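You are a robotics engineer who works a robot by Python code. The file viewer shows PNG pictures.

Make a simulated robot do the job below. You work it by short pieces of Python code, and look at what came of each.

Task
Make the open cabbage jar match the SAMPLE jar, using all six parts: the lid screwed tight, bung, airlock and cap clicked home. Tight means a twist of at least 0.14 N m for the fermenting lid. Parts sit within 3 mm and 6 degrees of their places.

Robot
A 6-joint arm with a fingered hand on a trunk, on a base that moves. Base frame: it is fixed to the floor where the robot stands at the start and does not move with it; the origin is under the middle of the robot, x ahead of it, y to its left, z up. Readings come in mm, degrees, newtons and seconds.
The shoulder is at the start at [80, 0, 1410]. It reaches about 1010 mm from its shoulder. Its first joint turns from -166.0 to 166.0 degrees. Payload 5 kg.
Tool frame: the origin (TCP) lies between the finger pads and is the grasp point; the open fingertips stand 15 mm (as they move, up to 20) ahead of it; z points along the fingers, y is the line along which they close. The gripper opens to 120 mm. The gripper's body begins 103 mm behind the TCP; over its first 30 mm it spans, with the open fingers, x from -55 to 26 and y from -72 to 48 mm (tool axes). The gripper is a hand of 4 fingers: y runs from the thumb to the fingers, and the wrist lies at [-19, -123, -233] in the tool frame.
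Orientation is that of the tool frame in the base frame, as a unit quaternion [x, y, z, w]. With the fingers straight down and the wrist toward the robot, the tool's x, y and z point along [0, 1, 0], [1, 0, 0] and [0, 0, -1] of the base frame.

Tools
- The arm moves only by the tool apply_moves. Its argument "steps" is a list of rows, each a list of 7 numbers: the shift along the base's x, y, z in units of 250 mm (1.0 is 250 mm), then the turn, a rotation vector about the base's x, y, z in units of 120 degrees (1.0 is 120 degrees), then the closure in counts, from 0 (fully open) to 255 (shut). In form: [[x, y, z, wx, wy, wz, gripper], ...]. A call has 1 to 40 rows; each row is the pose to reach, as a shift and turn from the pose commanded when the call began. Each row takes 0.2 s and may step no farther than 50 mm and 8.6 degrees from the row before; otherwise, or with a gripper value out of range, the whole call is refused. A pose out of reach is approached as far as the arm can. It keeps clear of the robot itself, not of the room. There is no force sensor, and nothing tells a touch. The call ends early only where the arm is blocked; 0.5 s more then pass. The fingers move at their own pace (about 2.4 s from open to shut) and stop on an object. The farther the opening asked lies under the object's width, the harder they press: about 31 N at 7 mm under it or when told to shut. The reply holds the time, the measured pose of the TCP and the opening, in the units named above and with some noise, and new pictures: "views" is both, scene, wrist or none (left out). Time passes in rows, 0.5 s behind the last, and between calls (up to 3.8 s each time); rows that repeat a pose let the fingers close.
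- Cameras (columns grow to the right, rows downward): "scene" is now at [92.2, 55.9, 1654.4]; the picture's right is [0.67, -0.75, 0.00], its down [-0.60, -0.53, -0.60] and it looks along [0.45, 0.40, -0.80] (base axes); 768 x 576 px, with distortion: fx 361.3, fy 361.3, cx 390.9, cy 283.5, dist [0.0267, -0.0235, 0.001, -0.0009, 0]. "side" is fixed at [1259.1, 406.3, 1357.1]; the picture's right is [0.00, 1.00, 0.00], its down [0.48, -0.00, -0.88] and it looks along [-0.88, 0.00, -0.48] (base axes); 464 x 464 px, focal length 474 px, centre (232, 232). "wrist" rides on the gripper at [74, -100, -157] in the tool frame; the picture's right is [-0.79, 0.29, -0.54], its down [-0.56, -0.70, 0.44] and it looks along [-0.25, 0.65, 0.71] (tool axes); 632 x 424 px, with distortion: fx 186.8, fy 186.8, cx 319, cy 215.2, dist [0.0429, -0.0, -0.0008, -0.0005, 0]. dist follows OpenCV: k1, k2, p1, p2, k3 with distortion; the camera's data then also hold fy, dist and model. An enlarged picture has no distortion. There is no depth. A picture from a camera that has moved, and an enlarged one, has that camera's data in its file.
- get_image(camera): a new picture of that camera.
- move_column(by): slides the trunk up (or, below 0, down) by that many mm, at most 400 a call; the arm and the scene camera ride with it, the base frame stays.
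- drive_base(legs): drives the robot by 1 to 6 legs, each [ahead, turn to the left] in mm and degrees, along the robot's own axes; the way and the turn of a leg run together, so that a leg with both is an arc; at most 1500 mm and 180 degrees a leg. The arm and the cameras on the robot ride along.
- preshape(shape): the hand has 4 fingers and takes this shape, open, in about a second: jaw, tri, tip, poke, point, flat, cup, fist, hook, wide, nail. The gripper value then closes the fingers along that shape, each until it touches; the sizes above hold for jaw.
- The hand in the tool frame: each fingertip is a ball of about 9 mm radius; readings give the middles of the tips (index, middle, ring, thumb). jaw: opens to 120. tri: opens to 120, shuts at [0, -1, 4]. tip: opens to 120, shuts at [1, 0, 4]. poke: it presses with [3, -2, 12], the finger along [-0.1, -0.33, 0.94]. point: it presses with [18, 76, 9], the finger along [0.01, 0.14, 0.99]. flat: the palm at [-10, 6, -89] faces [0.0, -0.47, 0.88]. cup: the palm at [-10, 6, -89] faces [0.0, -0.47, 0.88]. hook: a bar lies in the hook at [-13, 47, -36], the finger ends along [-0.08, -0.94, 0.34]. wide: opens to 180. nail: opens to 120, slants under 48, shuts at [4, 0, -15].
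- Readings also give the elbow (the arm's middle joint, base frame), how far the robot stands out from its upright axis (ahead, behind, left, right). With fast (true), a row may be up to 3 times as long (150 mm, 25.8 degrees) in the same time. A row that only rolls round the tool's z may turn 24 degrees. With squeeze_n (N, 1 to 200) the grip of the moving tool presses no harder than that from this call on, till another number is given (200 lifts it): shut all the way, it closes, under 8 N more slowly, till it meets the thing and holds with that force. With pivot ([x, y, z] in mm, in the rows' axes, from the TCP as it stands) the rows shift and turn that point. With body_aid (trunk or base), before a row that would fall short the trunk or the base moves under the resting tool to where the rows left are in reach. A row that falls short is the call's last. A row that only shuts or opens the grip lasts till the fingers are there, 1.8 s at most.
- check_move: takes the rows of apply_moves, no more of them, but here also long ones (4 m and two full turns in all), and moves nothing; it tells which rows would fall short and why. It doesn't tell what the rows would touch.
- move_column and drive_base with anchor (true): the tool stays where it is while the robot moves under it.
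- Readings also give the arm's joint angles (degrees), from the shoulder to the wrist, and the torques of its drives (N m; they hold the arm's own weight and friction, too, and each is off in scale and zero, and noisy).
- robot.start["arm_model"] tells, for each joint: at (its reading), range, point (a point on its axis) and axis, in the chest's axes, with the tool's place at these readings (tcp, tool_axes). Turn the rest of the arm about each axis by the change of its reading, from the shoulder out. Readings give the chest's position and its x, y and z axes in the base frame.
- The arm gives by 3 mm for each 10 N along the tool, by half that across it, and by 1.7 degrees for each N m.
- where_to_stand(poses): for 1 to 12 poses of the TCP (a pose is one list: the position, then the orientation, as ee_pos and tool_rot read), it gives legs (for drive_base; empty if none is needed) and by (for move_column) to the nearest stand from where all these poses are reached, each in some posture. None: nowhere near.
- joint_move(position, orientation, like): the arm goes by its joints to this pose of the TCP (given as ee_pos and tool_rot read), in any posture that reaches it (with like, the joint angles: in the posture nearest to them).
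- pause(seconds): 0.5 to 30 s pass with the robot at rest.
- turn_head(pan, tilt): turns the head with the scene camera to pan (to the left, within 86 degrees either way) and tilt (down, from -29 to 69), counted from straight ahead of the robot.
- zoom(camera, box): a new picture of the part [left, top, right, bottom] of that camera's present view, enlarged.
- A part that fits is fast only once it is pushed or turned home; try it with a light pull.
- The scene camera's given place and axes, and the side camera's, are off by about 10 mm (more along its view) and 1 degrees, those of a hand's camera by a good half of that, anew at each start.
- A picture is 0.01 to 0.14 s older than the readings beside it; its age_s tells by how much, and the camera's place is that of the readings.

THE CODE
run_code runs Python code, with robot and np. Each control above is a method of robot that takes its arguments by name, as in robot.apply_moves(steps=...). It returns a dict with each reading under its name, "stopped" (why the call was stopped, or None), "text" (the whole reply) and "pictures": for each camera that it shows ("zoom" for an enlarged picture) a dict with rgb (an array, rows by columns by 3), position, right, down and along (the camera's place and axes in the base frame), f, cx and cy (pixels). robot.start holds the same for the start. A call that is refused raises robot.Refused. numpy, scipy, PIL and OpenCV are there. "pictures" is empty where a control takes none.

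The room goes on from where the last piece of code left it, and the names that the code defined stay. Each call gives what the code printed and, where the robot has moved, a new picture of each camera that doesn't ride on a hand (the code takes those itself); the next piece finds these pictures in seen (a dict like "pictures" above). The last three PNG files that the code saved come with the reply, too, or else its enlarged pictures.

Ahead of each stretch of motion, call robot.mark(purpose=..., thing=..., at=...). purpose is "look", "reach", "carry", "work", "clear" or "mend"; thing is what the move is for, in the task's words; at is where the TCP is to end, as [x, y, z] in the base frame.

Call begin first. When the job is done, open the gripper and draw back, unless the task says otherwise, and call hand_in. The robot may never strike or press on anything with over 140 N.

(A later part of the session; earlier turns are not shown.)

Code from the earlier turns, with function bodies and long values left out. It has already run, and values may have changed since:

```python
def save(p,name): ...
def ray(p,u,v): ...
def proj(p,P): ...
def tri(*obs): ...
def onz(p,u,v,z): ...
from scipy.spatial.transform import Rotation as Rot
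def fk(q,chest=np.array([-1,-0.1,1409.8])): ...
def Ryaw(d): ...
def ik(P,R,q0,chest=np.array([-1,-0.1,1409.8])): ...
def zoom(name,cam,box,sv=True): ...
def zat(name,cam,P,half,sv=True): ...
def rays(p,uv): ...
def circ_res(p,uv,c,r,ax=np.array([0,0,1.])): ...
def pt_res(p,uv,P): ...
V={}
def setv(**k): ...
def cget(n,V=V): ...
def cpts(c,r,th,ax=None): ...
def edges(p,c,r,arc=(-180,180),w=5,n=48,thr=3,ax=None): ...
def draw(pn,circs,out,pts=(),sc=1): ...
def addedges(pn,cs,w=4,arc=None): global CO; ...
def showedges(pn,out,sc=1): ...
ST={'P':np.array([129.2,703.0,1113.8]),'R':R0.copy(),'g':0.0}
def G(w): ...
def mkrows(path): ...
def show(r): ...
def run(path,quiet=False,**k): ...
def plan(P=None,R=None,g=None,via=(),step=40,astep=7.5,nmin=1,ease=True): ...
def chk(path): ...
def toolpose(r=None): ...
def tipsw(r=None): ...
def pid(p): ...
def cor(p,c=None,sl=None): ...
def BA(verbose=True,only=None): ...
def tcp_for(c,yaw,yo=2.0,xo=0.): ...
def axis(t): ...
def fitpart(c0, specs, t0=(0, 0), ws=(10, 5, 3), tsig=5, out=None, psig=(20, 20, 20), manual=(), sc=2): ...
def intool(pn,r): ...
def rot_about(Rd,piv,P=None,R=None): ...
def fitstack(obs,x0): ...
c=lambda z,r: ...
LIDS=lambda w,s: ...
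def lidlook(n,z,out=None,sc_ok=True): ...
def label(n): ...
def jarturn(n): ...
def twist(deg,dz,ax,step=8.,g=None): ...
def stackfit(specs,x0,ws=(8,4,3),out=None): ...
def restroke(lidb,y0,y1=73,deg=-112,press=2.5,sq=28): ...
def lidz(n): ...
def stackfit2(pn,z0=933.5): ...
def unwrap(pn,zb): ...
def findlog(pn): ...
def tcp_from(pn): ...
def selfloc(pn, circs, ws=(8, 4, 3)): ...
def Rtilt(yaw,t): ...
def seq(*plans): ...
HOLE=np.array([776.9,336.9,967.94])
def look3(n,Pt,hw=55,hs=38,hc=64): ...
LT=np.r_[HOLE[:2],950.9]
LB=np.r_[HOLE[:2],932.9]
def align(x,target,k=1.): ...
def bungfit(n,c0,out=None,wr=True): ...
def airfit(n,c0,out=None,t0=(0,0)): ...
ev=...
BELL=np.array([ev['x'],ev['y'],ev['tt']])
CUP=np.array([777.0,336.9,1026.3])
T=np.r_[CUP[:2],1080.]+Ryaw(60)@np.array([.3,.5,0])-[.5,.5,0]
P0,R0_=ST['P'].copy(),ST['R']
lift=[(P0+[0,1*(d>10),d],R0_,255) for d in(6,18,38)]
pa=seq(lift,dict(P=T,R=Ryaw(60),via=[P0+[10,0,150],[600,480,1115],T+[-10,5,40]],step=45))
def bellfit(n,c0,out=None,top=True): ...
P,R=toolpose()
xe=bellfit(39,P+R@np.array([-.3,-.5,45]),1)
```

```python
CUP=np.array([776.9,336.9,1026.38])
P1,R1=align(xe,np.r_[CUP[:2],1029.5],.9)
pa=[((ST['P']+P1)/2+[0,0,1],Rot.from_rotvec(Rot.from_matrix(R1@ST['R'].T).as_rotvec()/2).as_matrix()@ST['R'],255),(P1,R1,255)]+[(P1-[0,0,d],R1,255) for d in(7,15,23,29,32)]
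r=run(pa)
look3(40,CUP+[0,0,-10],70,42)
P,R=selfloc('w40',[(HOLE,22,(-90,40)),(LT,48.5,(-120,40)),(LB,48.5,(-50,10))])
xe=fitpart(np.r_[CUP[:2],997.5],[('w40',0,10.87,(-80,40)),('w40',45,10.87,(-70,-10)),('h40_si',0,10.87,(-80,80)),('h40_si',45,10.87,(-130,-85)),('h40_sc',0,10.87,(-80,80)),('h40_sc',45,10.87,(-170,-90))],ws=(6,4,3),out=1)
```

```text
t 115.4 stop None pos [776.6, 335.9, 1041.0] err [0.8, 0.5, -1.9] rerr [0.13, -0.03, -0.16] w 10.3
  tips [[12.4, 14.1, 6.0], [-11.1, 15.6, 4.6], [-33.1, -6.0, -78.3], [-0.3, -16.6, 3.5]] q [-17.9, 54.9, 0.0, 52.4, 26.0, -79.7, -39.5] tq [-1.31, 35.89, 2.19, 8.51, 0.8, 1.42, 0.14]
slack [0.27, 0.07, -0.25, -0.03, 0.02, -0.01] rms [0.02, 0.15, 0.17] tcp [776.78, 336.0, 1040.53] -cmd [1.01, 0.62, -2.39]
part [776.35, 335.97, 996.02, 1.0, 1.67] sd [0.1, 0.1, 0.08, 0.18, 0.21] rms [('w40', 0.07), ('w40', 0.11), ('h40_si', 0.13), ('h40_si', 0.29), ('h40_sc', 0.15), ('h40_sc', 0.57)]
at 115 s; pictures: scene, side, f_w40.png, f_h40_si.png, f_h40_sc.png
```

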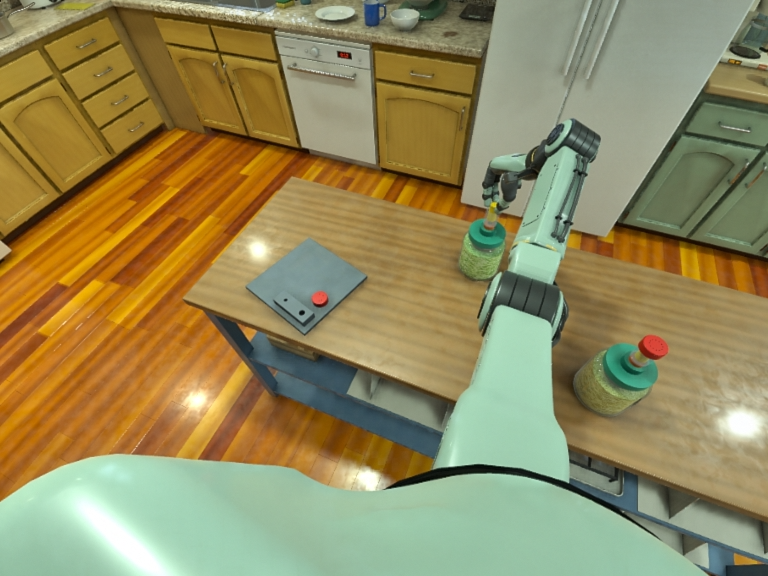

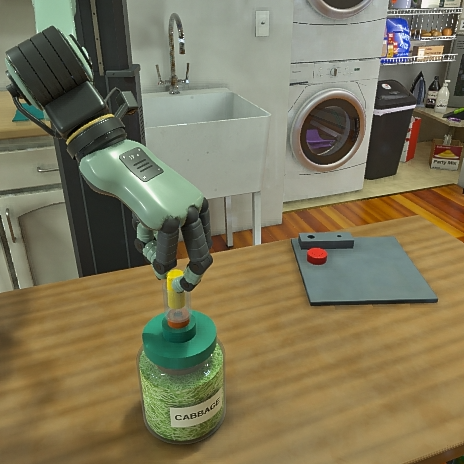

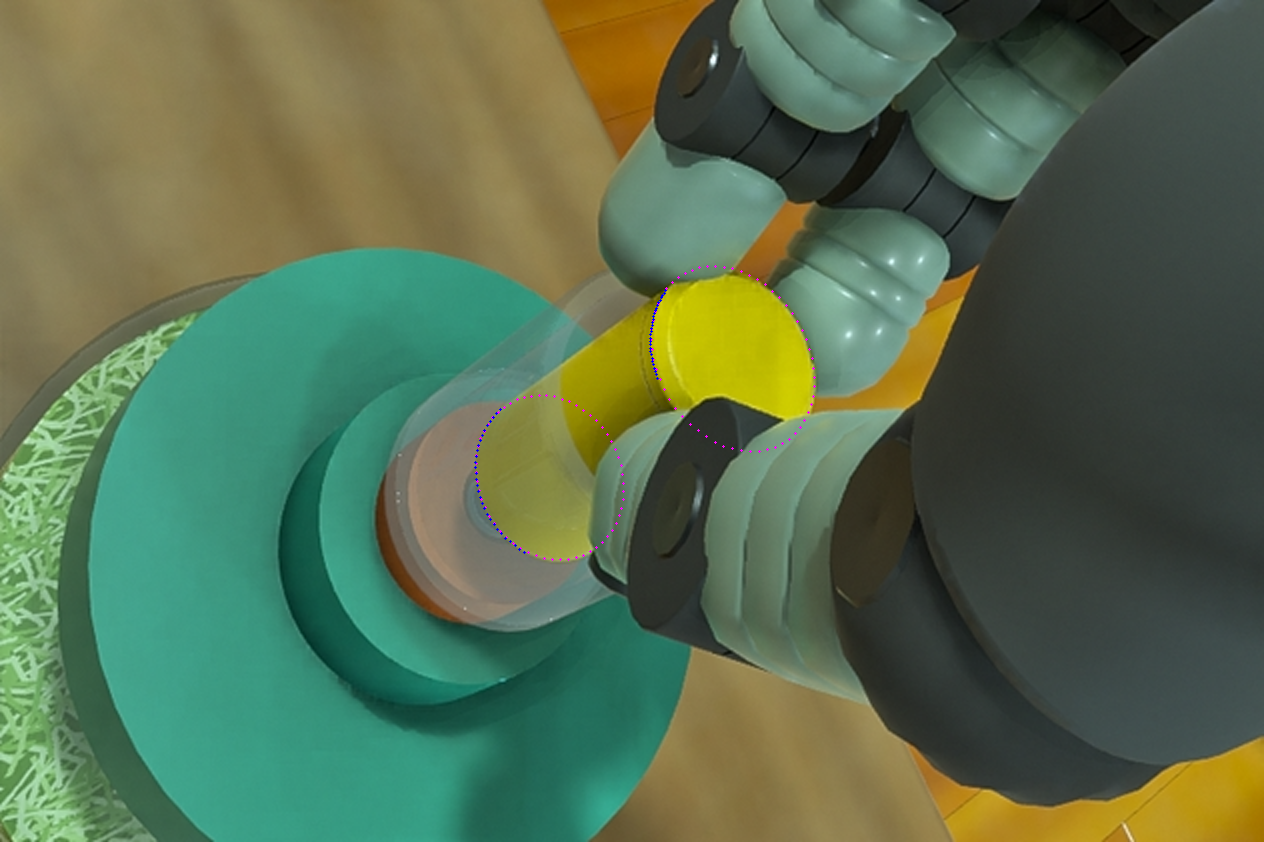

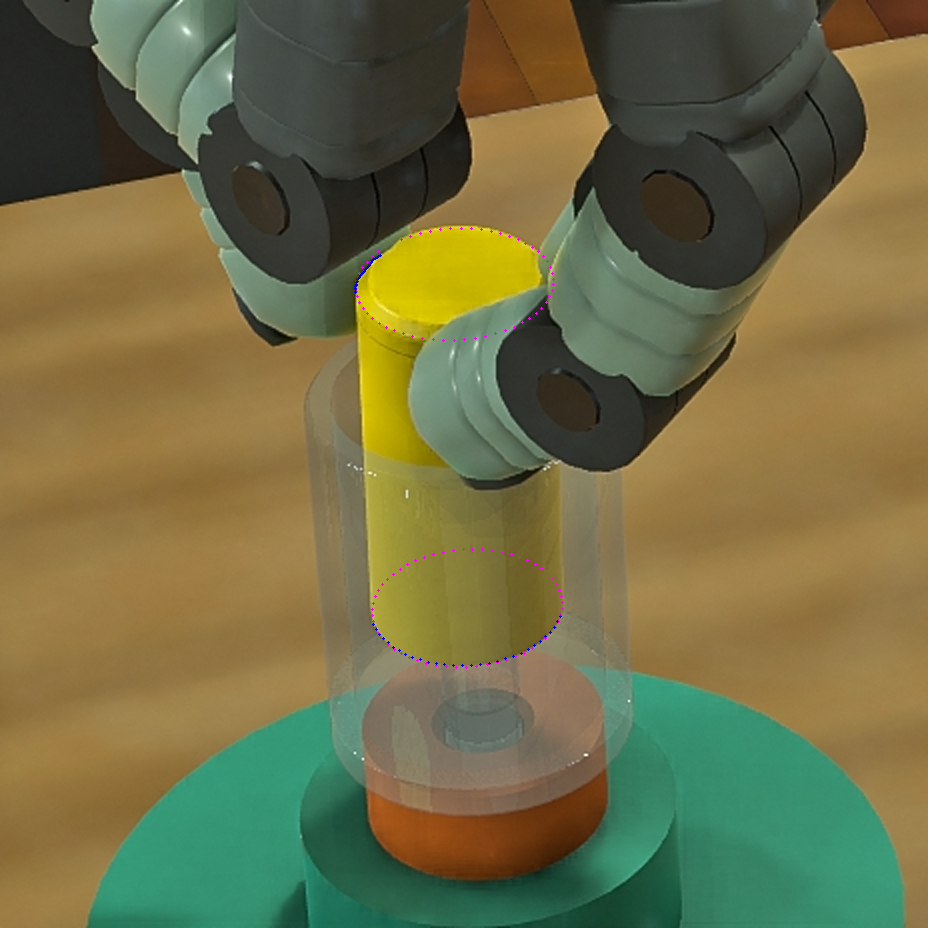

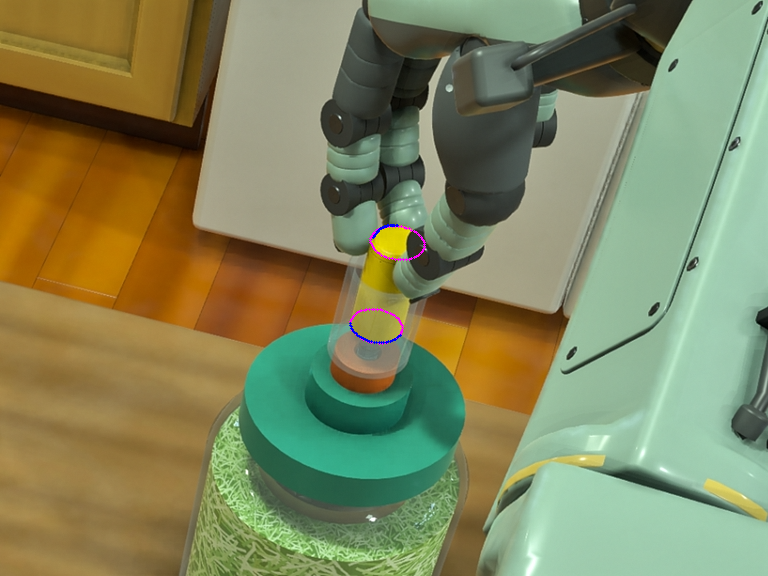

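```python
P=ST['P']+[0,.3,0];R=ST['R'];op=G(26)
robot.mark(purpose='clear',thing='yellow bell',at=(P+[0,0,25]).tolist())
r=run([(P,R,op),(P+[0,0,7],R,op),(P+[0,0,24],R,G(32))])
look3(41,CUP+[0,0,-15],70,42)
P,R=selfloc('w41',[(HOLE,22,(-90,40)),(LT,48.5,(-120,40)),(LB,48.5,(-50,10))])
xe=fitpart(np.r_[CUP[:2],983.5],[('w41',0,10.87,(-80,40)),('w41',45,10.87,(110,250)),('h41_si',0,10.87,(-80,80)),('h41_si',45,10.87,(100,260)),('h41_sc',0,10.87,(-80,80)),('h41_sc',45,10.87,(100,260))],ws=(16,8,4,3),out=1)
```

```text
t 117.3 stop None pos [776.5, 335.3, 1065.7] err [0.7, -0.4, -1.2] rerr [0.07, -0.26, -0.16] w 31.2
  tips [[11.6, 24.7, 4.3], [-10.9, 25.5, 4.6], [-32.9, -7.6, -66.3], [-1.7, -26.6, 2.9]] q [-17.9, 55.8, 0.0, 54.8, 25.8, -82.5, -38.1] tq [-1.37, 36.42, 2.25, 8.15, 0.83, 1.45, 0.12]
slack [-0.24, -0.29, 0.24, 0.07, -0.0, 0.0] rms [0.04, 0.07, 0.2] tcp [775.95, 336.12, 1066.04] -cmd [0.18, 0.44, -0.88]
part [776.63, 335.78, 984.29, -0.09, -0.03] sd [0.09, 0.1, 0.06, 0.22, 0.21] rms [('w41', 0.04), ('w41', 0.2), ('h41_si', 0.05), ('h41_si', 0.15), ('h41_sc', 0.09), ('h41_sc', 0.09)]
at 117 s; pictures: scene, side, f_w41.png, f_h41_si.png, f_h41_sc.png
```

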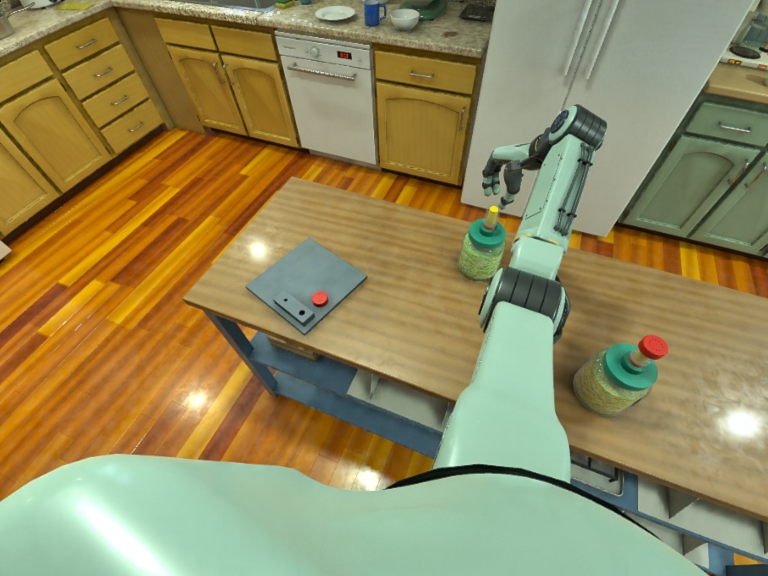

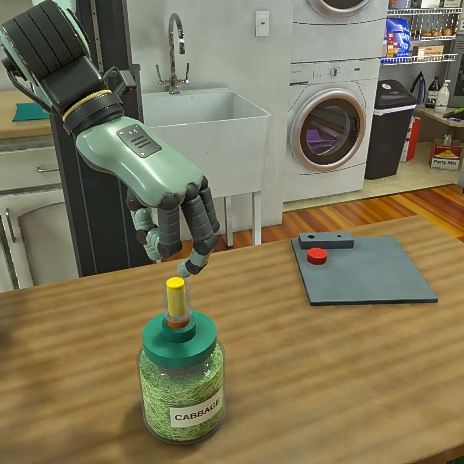

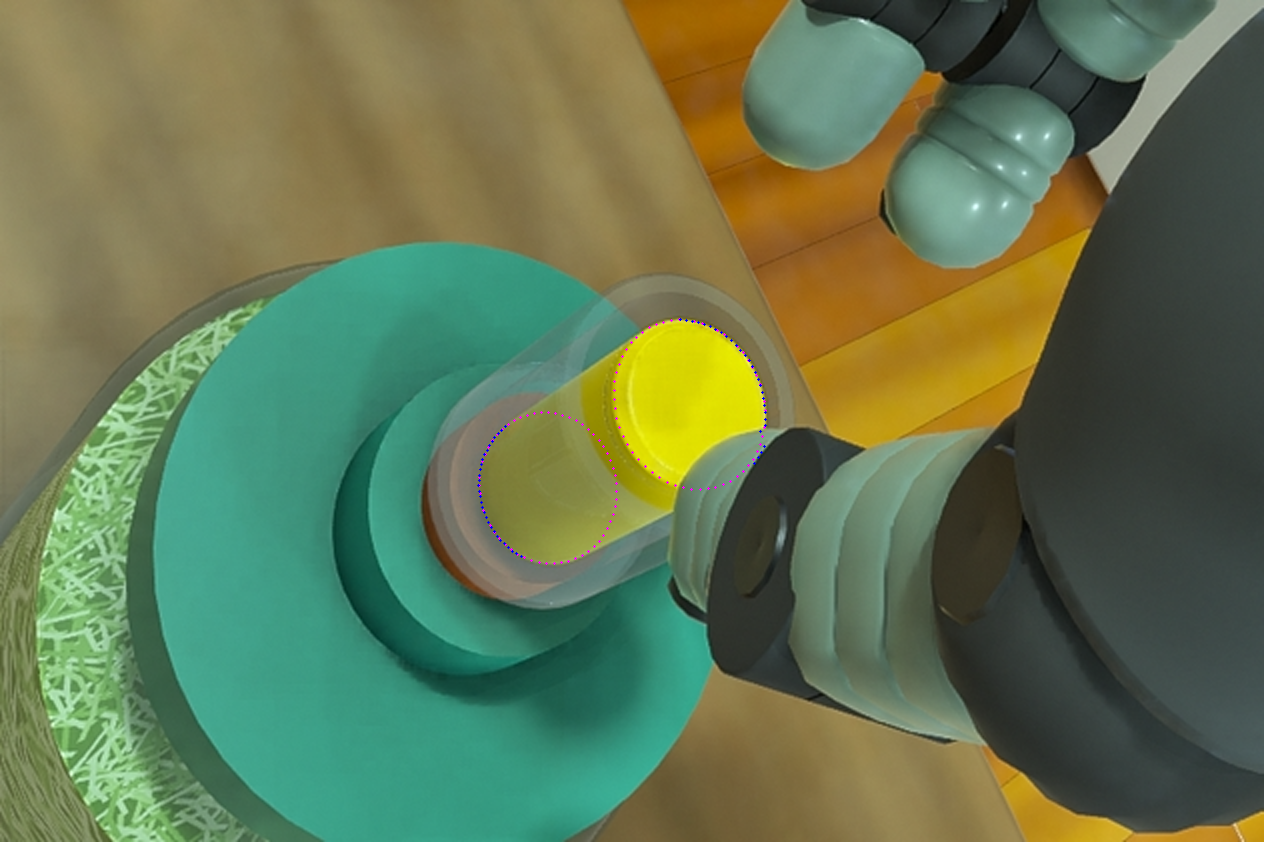

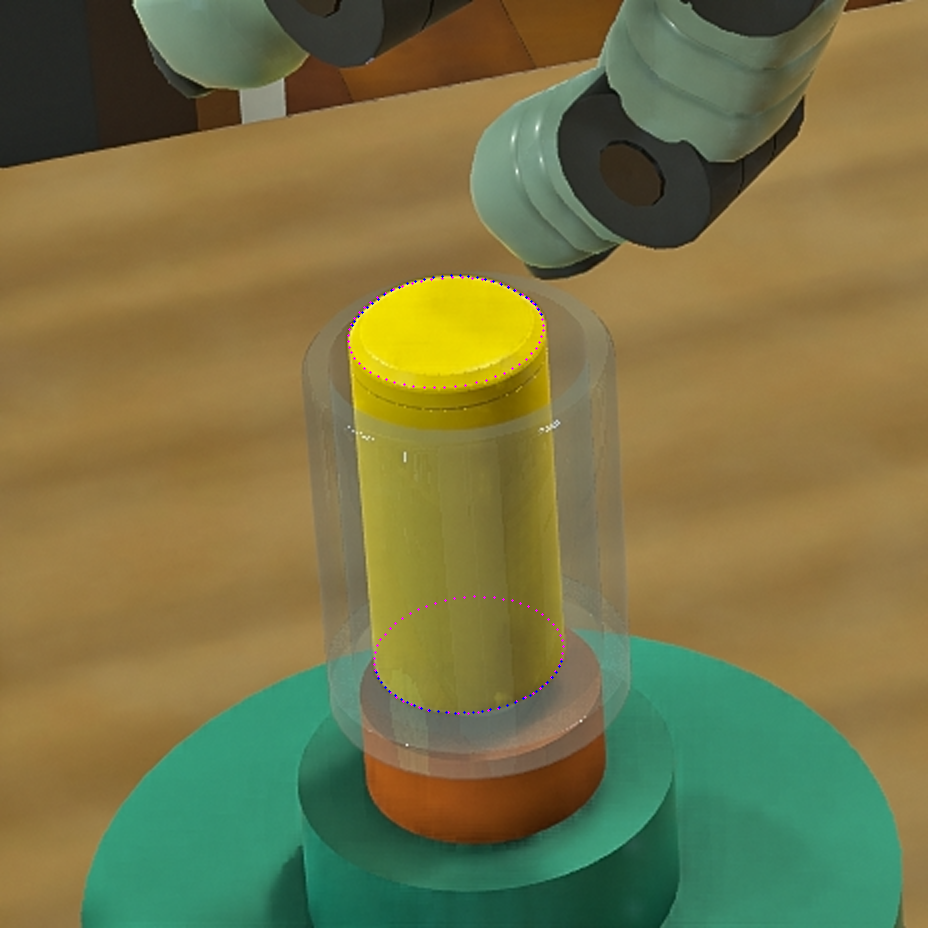

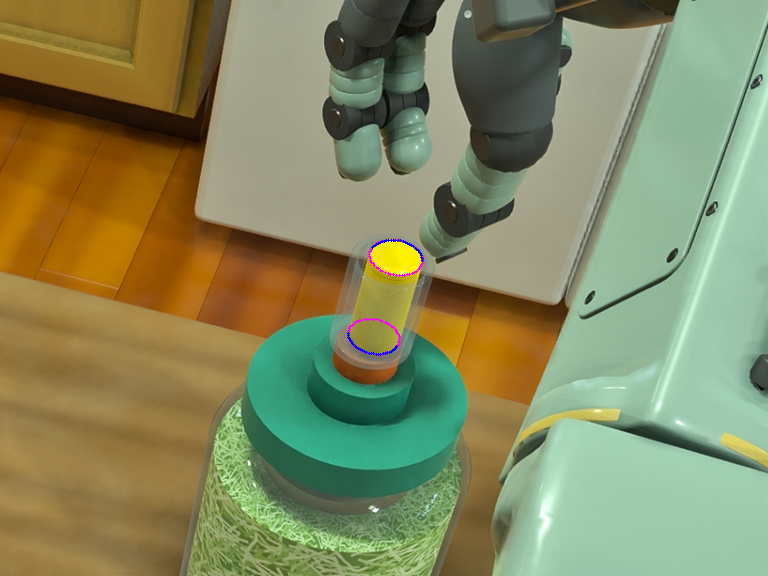

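```python
CAP=np.array([V['cap_x'],V['cap_y'],V['tray_z']]);OFF=np.array([.4,.4,-.8])
T=tcp_for(CAP+[0,0,15.3],60,yo=-.3,xo=-.3)
robot.mark(purpose='reach',thing='red cap',at=T.tolist())
pa=plan(T+[0,0,32],Ryaw(60),G(60),via=[[715,380,1090],[395,570,990]],step=45)
r=run(pa)
zat('w42','wrist',CAP+[0,0,10],60);zat('h42_si','side',CAP+[0,0,20],38)
kv=stackfit([('w42','t','r',(110,250)),('w42','b','r',(-60,30)),('h42_si','b','r',(-60,60)),('h42_si','t','r',(100,260)),('h23_si','t','r',(100,260)),('w1b','t','r',(100,260)),('w1b','b','r',(-60,60))],dict(x=CAP[0],y=CAP[1],t=831.5,b=814.2,r=21.3),ws=(8,4,3))
draw('w42',['cap','capb'],'a.png',sc=2)
```

```text
t 120.9 stop None pos [372.3, 588.2, 861.5] err [-0.3, 1.9, -0.7] rerr [0.03, 0.11, -0.13] w 58.7
  tips [[12.0, 39.3, 4.3], [-11.0, 38.7, 4.4], [-32.9, -7.6, -66.3], [0.0, -40.4, 3.1]] q [-62.3, 22.8, 0.0, 81.2, -1.6, -67.1, 2.6] tq [-0.82, 25.85, 2.18, 9.12, -0.18, 1.73, 0.15]
{'x': 373.2, 'y': 586.38, 't': 831.69, 'b': 814.19, 'r': 21.4} 0.13
at 121 s; pictures: scene, side, w42.png, h42_si.png, a.png
```

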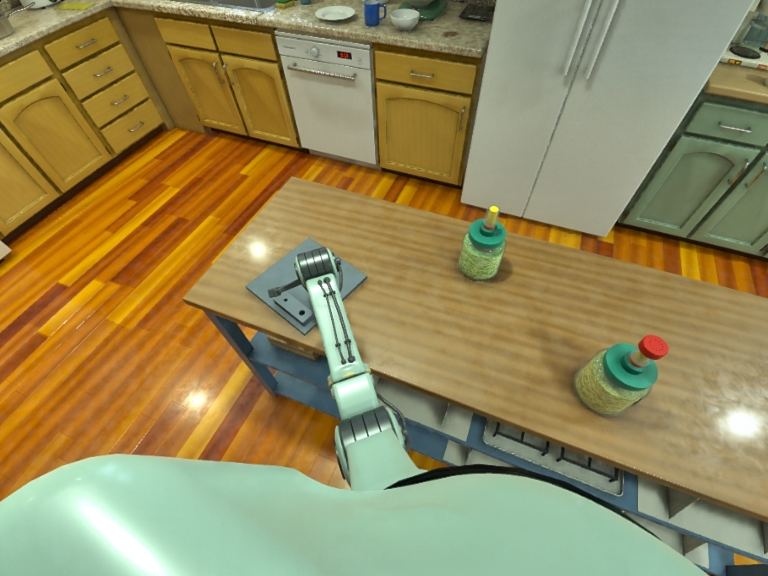

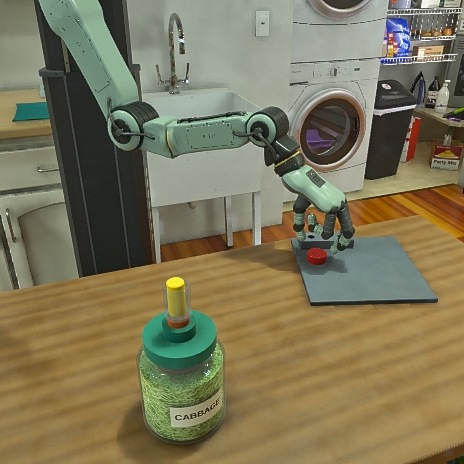

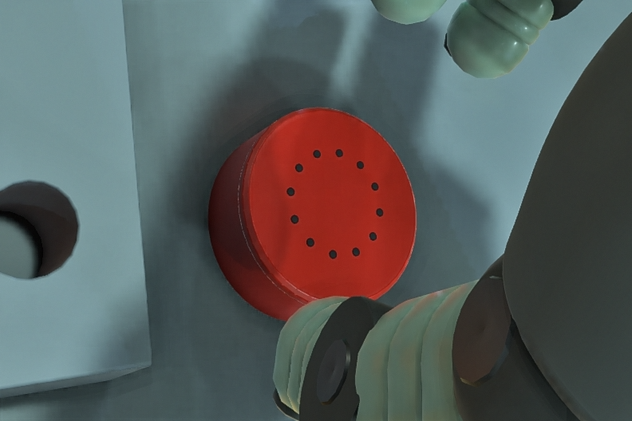

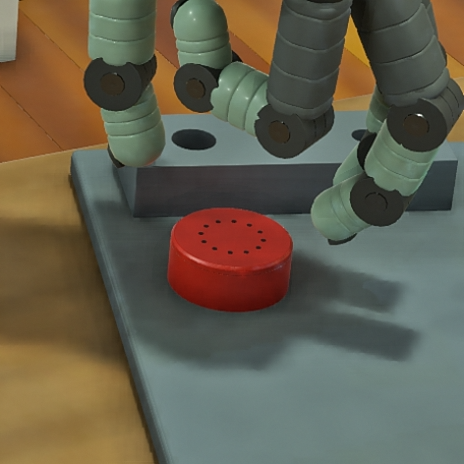

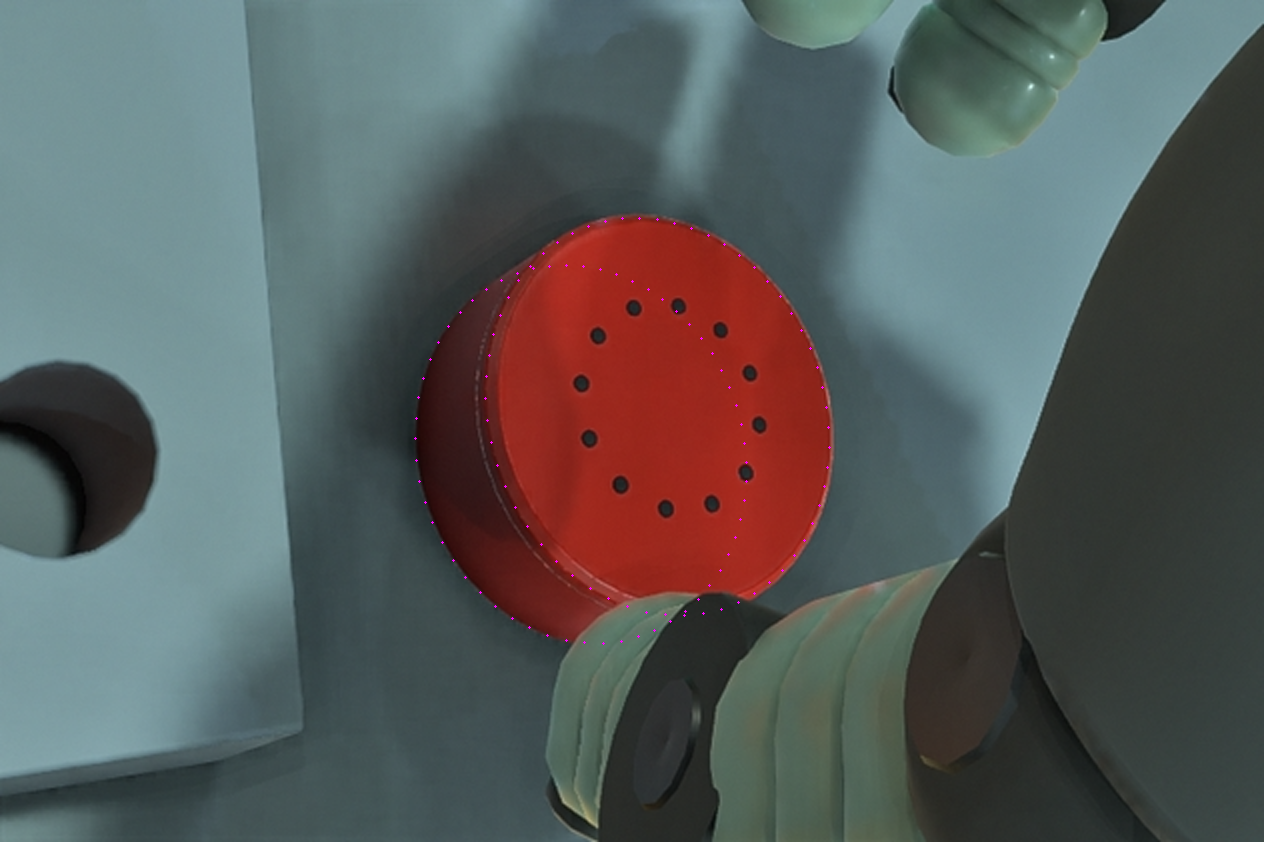

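```python
pa=plan(T,g=G(54),step=13)+[(T,ST['R'],255)]
r=run(pa,squeeze_n=20)
zat('w43','wrist',CAP+[0,0,10],60);zat('h43_si','side',CAP+[0,0,20],38)
```

```text
t 123.5 stop None pos [373.5, 587.6, 828.8] err [0.9, 1.3, -1.4] rerr [0.03, 0.11, -0.13] w 33.9
  tips [[11.8, 24.5, 4.5], [-12.4, 23.7, 4.1], [-33.6, -8.8, -71.2], [0.4, -27.4, 2.6]] q [-62.1, 22.2, 0.0, 76.6, -1.5, -61.8, 2.5] tq [-1.21, 26.04, 2.26, 8.69, -0.26, 1.76, 0.17]
at 123 s; pictures: scene, side, w43.png, h43_si.png
```

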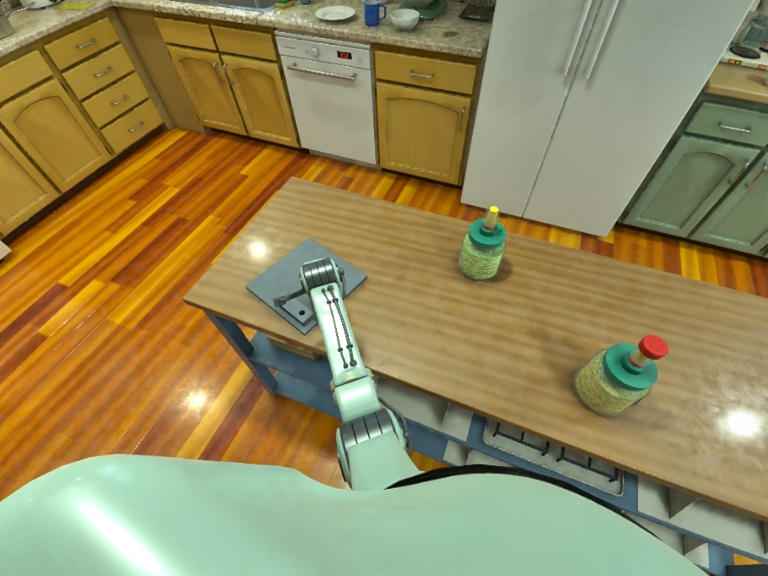

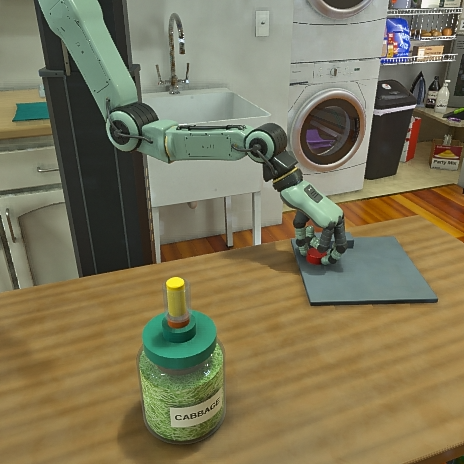

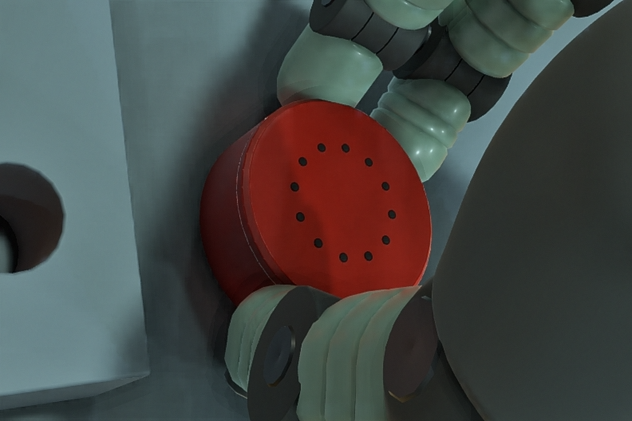

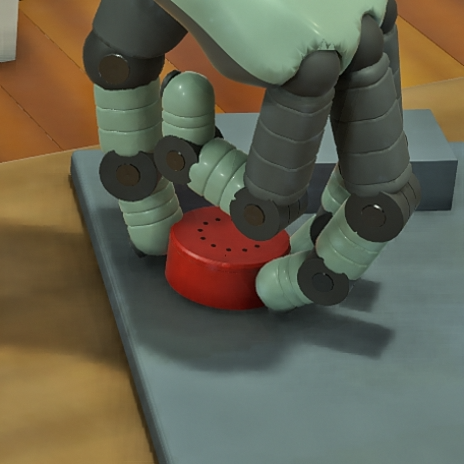

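```python
T=np.r_[CUP[:2],1055.]+Ryaw(60)@np.array([.5,.8,0])-[.5,.5,0]
robot.mark(purpose='carry',thing='red cap',at=[777.,337.,1034.])
P0=ST['P'].copy()
pa=plan(T,via=[P0+[3,0,150],[610,440,1105],T+[-8,4,48]],step=45)
r=run(pa)
def capfit(n,c0,out=None):
    look3(n,CUP+[0,0,5],85,42)
    P,R=selfloc(f'w{n}',[(HOLE,22,(-90,40)),(LT,48.5,(-120,40)),(LB,48.5,(-50,10))])
    w,s_,c=f'w{n}',f'h{n}_si',f'h{n}_sc'
    sp=[(w,0,21.4,(-65,0)),(w,17.5,21.4,(-200,-100)),(s_,0,21.4,(-80,15)),(s_,17.5,21.4,(130,200)),(c,0,21.4,(-80,0)),(c,17.5,21.4,(-200,-95))]
    x=fitpart(c0,sp,ws=(8,5,3),out=out);print('in tool',R.T@(x[:3]-P));return x
P,R=toolpose()
xc=capfit(44,P+R@np.array([-.5,-.8,14.8]),1)
```

```text
t 127.1 stop None pos [778.3, 338.0, 1055.8] err [1.9, 0.7, 0.8] rerr [0.03, 0.11, -0.02] w 33.2
  tips [[11.3, 23.4, 4.9], [-11.7, 24.2, 4.9], [-33.3, -6.2, -77.5], [0.4, -27.4, 2.6]] q [-18.7, 55.4, 0.0, 54.1, 23.8, -81.0, -38.9] tq [-1.37, 36.11, 2.24, 8.36, 0.64, 1.44, 0.16]
slack [0.07, 0.19, 0.67, -0.02, 0.03, -0.02] rms [0.04, 0.19, 0.17] tcp [777.94, 337.96, 1054.38] -cmd [1.58, 0.62, -0.62]
part [777.34, 337.0, 1040.65, 1.28, 1.95] sd [0.07, 0.11, 0.07, 0.27, 0.61] rms [('w44', 0.05), ('w44', 0.12), ('h44_si', 0.14), ('h44_si', 0.23), ('h44_sc', 0.07), ('h44_sc', 0.13)]
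in tool [ 0.  -1.1 13.7]
at 127 s; pictures: scene, side, f_w44.png, f_h44_si.png, f_h44_sc.png
```

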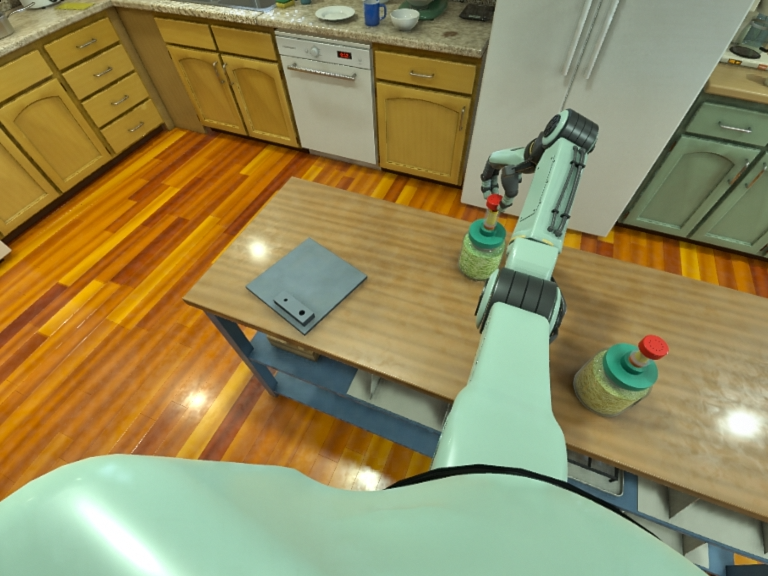

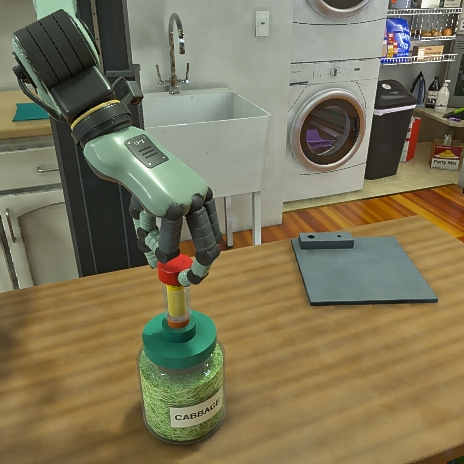

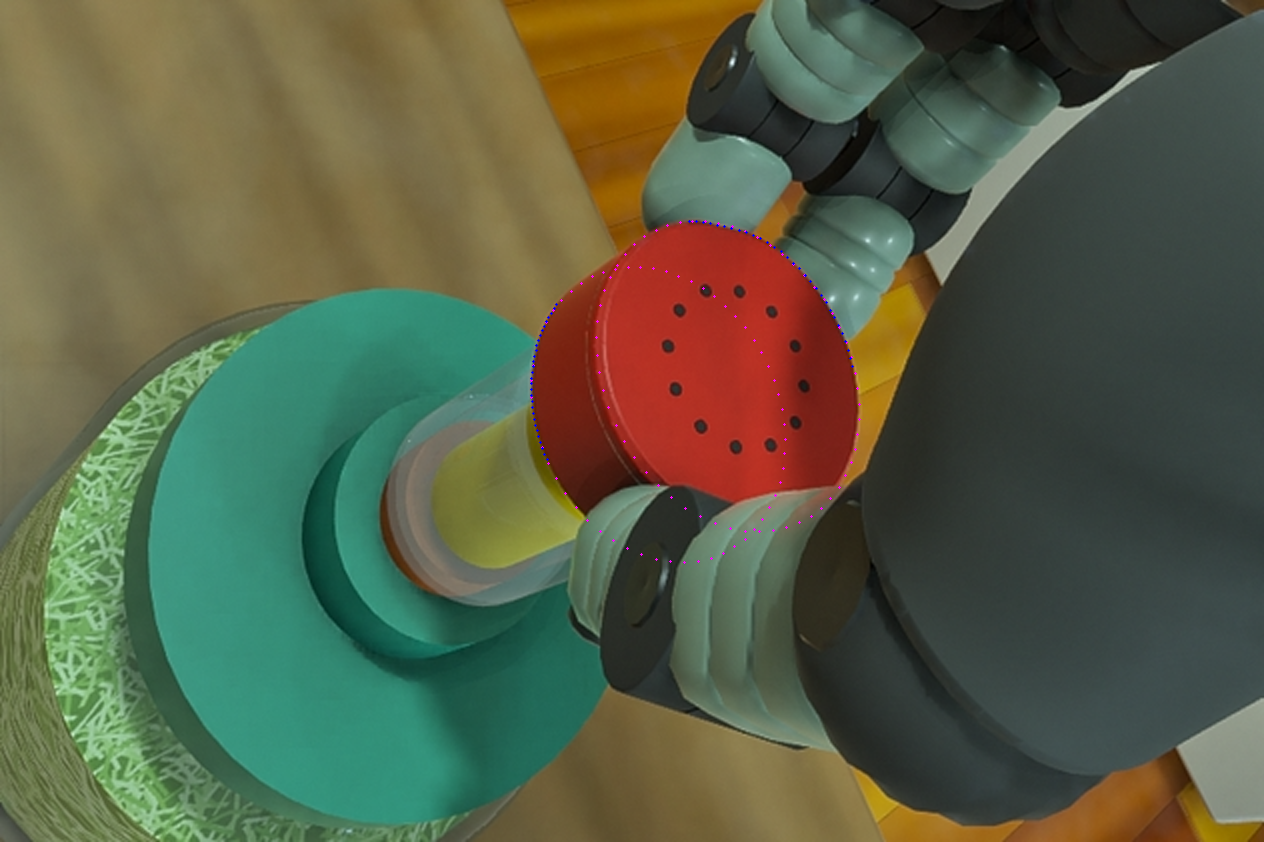

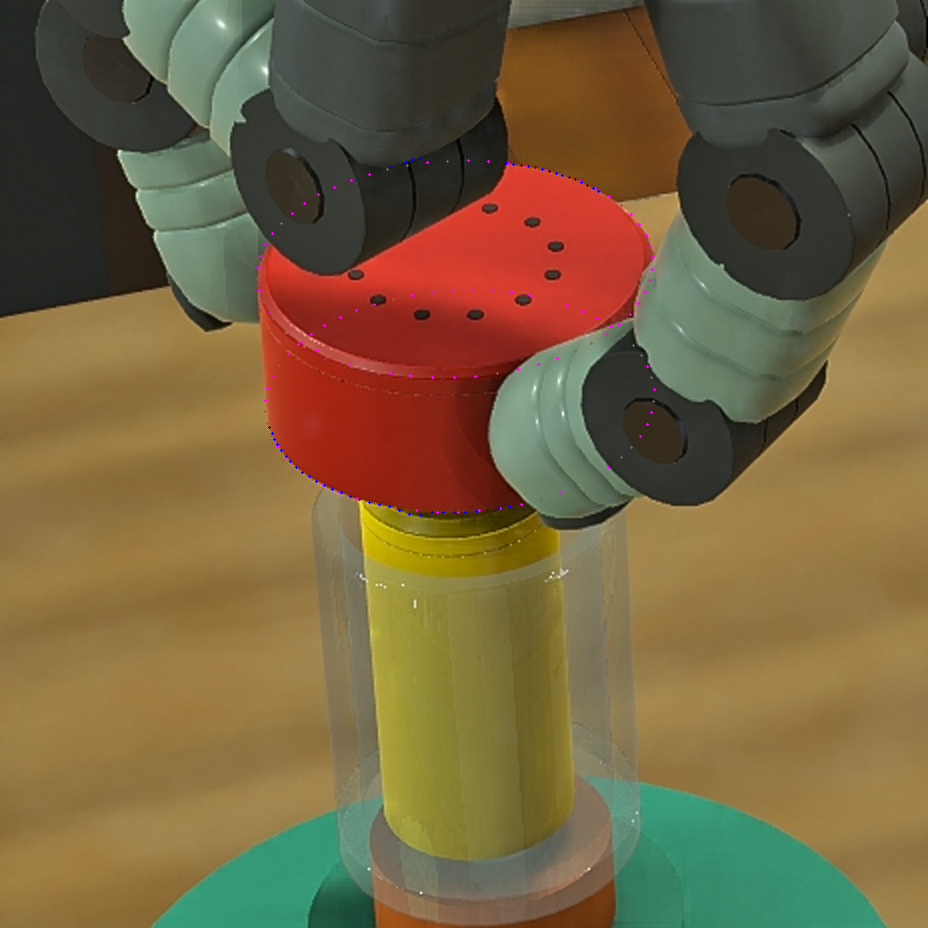

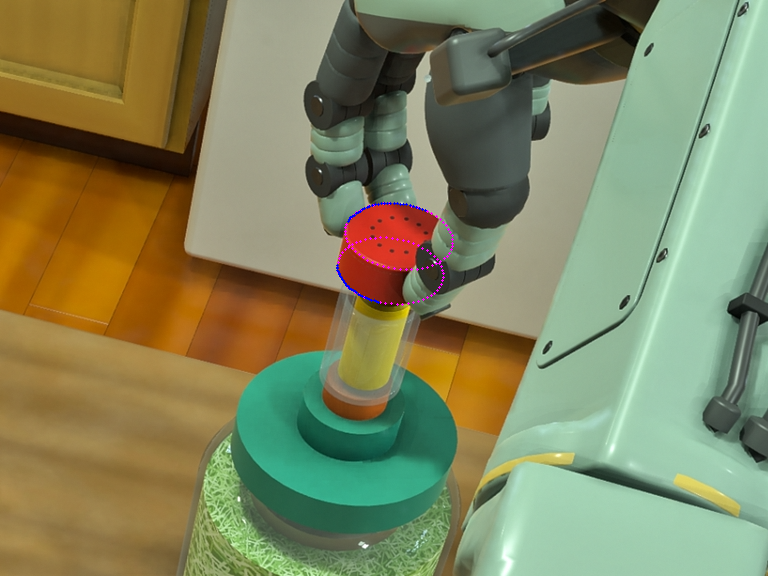

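```python
P1,R1=align(xc,CUP+[0,0,2.8],.9);P1=P1+np.array([1.58,.62,-.62])-[.9,.6,-1.1]
r=run(plan(P1,R1,step=5))
xc=capfit(45,CUP+[0,0,2.5])
```

```text
t 128.2 stop None pos [776.1, 336.3, 1043.8] err [-0.2, -0.5, -0.2] rerr [0.03, -0.15, -0.02] w 33.2
  tips [[11.3, 23.4, 4.9], [-11.7, 24.2, 4.9], [-33.3, -6.2, -77.5], [0.4, -27.4, 2.6]] q [-18.2, 52.8, 0.0, 56.7, 25.2, -79.2, -39.7] tq [-1.11, 36.29, 2.26, 8.55, 0.9, 1.58, 0.16]
slack [-0.33, 0.15, 0.69, -0.03, -0.03, -0.02] rms [0.05, 0.19, 0.07] tcp [777.06, 336.65, 1043.12] -cmd [0.74, -0.17, -0.87]
part [776.74, 336.24, 1029.52, -0.49, 0.48] sd [0.07, 0.12, 0.07, 0.26, 0.63] rms [('w45', 0.06), ('w45', 0.18), ('h45_si', 0.09), ('h45_si', 0.16), ('h45_sc', 0.16), ('h45_sc', 0.13)]
in tool [ 0.1 -1.  13.6]
at 128 s; pictures: scene, side, w45.png, h45_si.png, h45_sc.png
```

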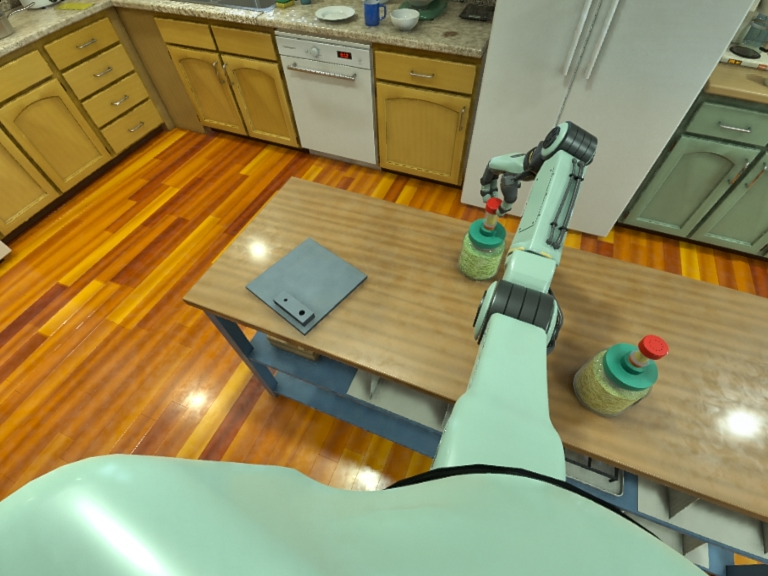

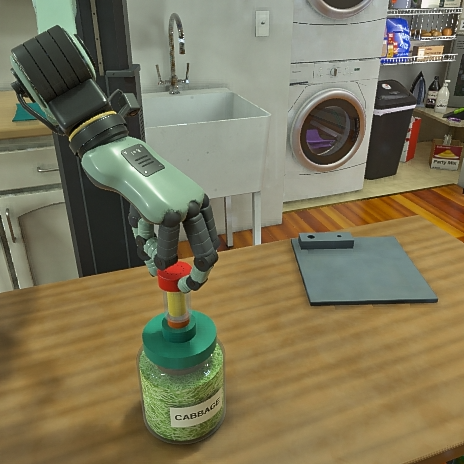

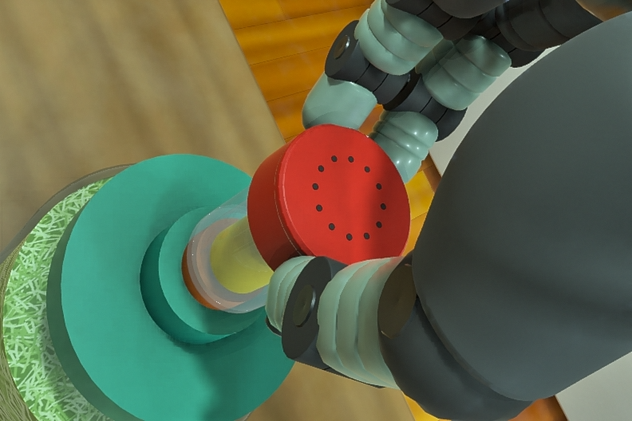

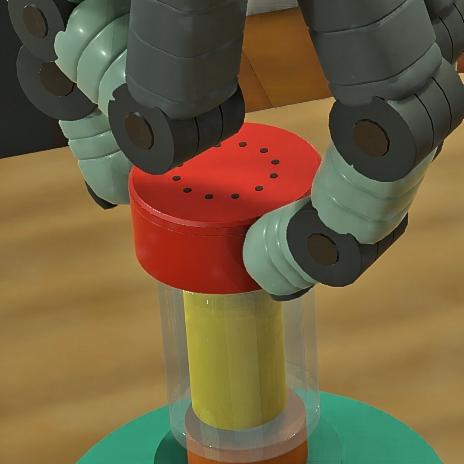

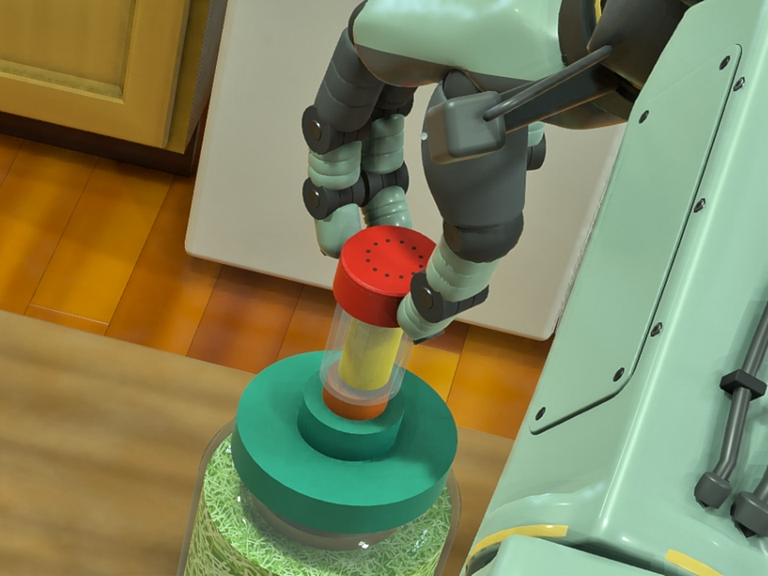

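```python
Pi=ST['P']+[.2,.4,0];R1=ST['R'];gap=xc[2]-1019.4
robot.mark(purpose='work',thing='red cap',at=(Pi-[0,0,gap]).tolist())
r=run([(Pi-[0,0,d],R1,255) for d in(1.2,3.5,6.5,9.5,gap+2,gap+4.5,gap+7)],squeeze_n=28)
xc=capfit(46,np.r_[CUP[:2],1019.6])
```

```text
t 129.8 stop None pos [776.8, 336.6, 1033.8] err [0.3, -0.6, 6.9] rerr [0.12, -0.29, -0.16] w 30.6
  tips [[11.9, 24.0, 5.1], [-11.3, 24.1, 4.6], [-33.9, -5.6, -78.0], [-0.3, -27.6, 3.0]] q [-18.3, 52.5, 0.0, 55.4, 25.4, -77.5, -40.5] tq [-1.35, 28.11, 1.9, 4.43, -0.08, 0.85, 0.0]
slack [-0.14, -0.06, 0.5, 0.03, 0.01, -0.01] rms [0.04, 0.18, 0.09] tcp [777.22, 337.58, 1032.91] -cmd [0.7, 0.36, 6.04]
part [776.92, 336.85, 1020.2, -0.65, 0.37] sd [0.07, 0.12, 0.07, 0.26, 0.63] rms [('w46', 0.05), ('w46', 0.14), ('h46_si', 0.1), ('h46_si', 0.16), ('h46_sc', 0.13), ('h46_sc', 0.12)]
in tool [-0.1 -1.3 12.7]
at 130 s; pictures: scene, side, w46.png, h46_si.png, h46_sc.png
```

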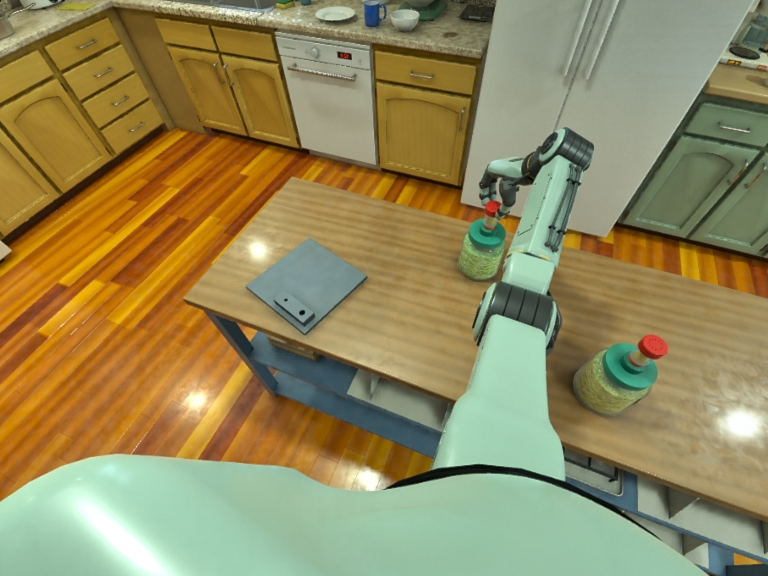

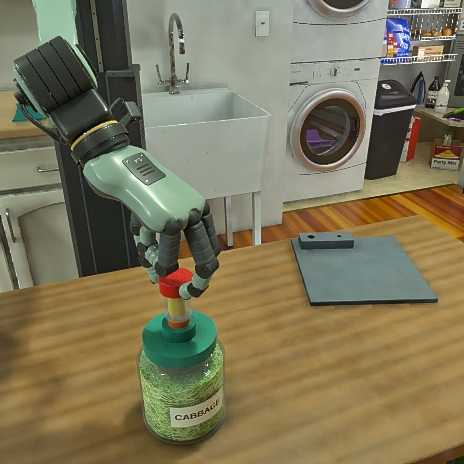

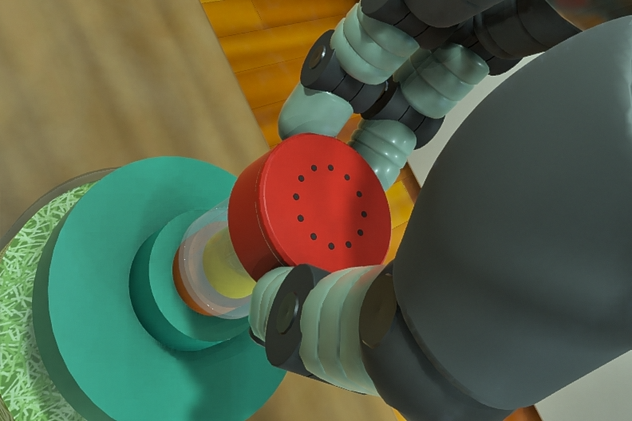

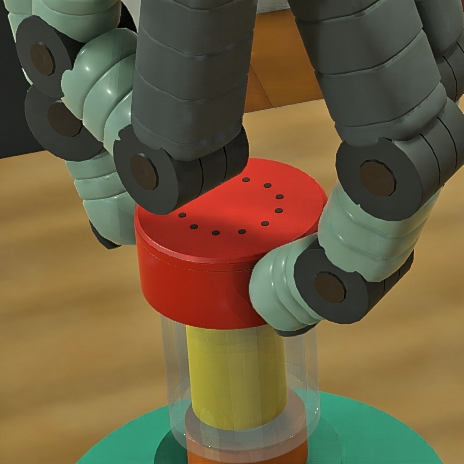

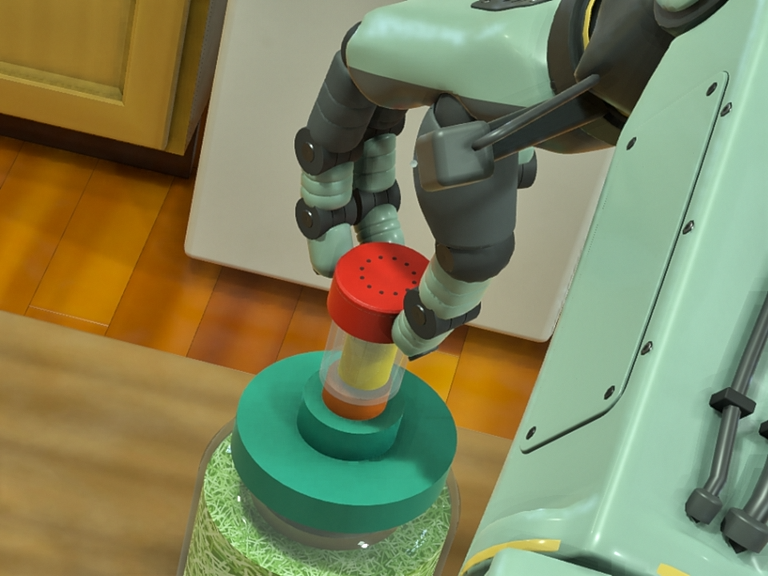

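```python
print(Pi)
r=run([(Pi-[0,0,d],R1,255) for d in(gap+2,7.8)])
xc=capfit(47,np.r_[CUP[:2],1020.2]);lidz(47)
```

```text
[ 776.5  337.2 1044. ]
t 130.6 stop None pos [778.3, 335.4, 1035.0] err [1.8, -1.8, -1.2] rerr [0.04, -0.15, -0.16] w 30.3
  tips [[11.9, 24.0, 5.1], [-10.8, 23.2, 4.6], [-33.9, -5.6, -78.0], [0.9, -28.0, 2.7]] q [-18.3, 52.7, 0.0, 55.7, 25.3, -78.1, -40.2] tq [-1.6, 35.35, 2.12, 8.42, 0.93, 1.45, 0.21]
slack [-0.03, 0.86, 1.46, -0.08, 0.03, -0.04] rms [0.04, 0.18, 0.07] tcp [777.37, 337.59, 1035.32] -cmd [0.86, 0.37, -0.87]
part [777.06, 337.2, 1021.62, -1.64, 0.42] sd [0.07, 0.12, 0.07, 0.26, 0.63] rms [('w47', 0.06), ('w47', 0.17), ('h47_si', 0.07), ('h47_si', 0.12), ('h47_sc', 0.14), ('h47_sc', 0.16)]
in tool [ 0.1 -1.  13.7]
lid bottom z 932.9
at 131 s; pictures: scene, side, w47.png, h47_si.png, h47_sc.png
```

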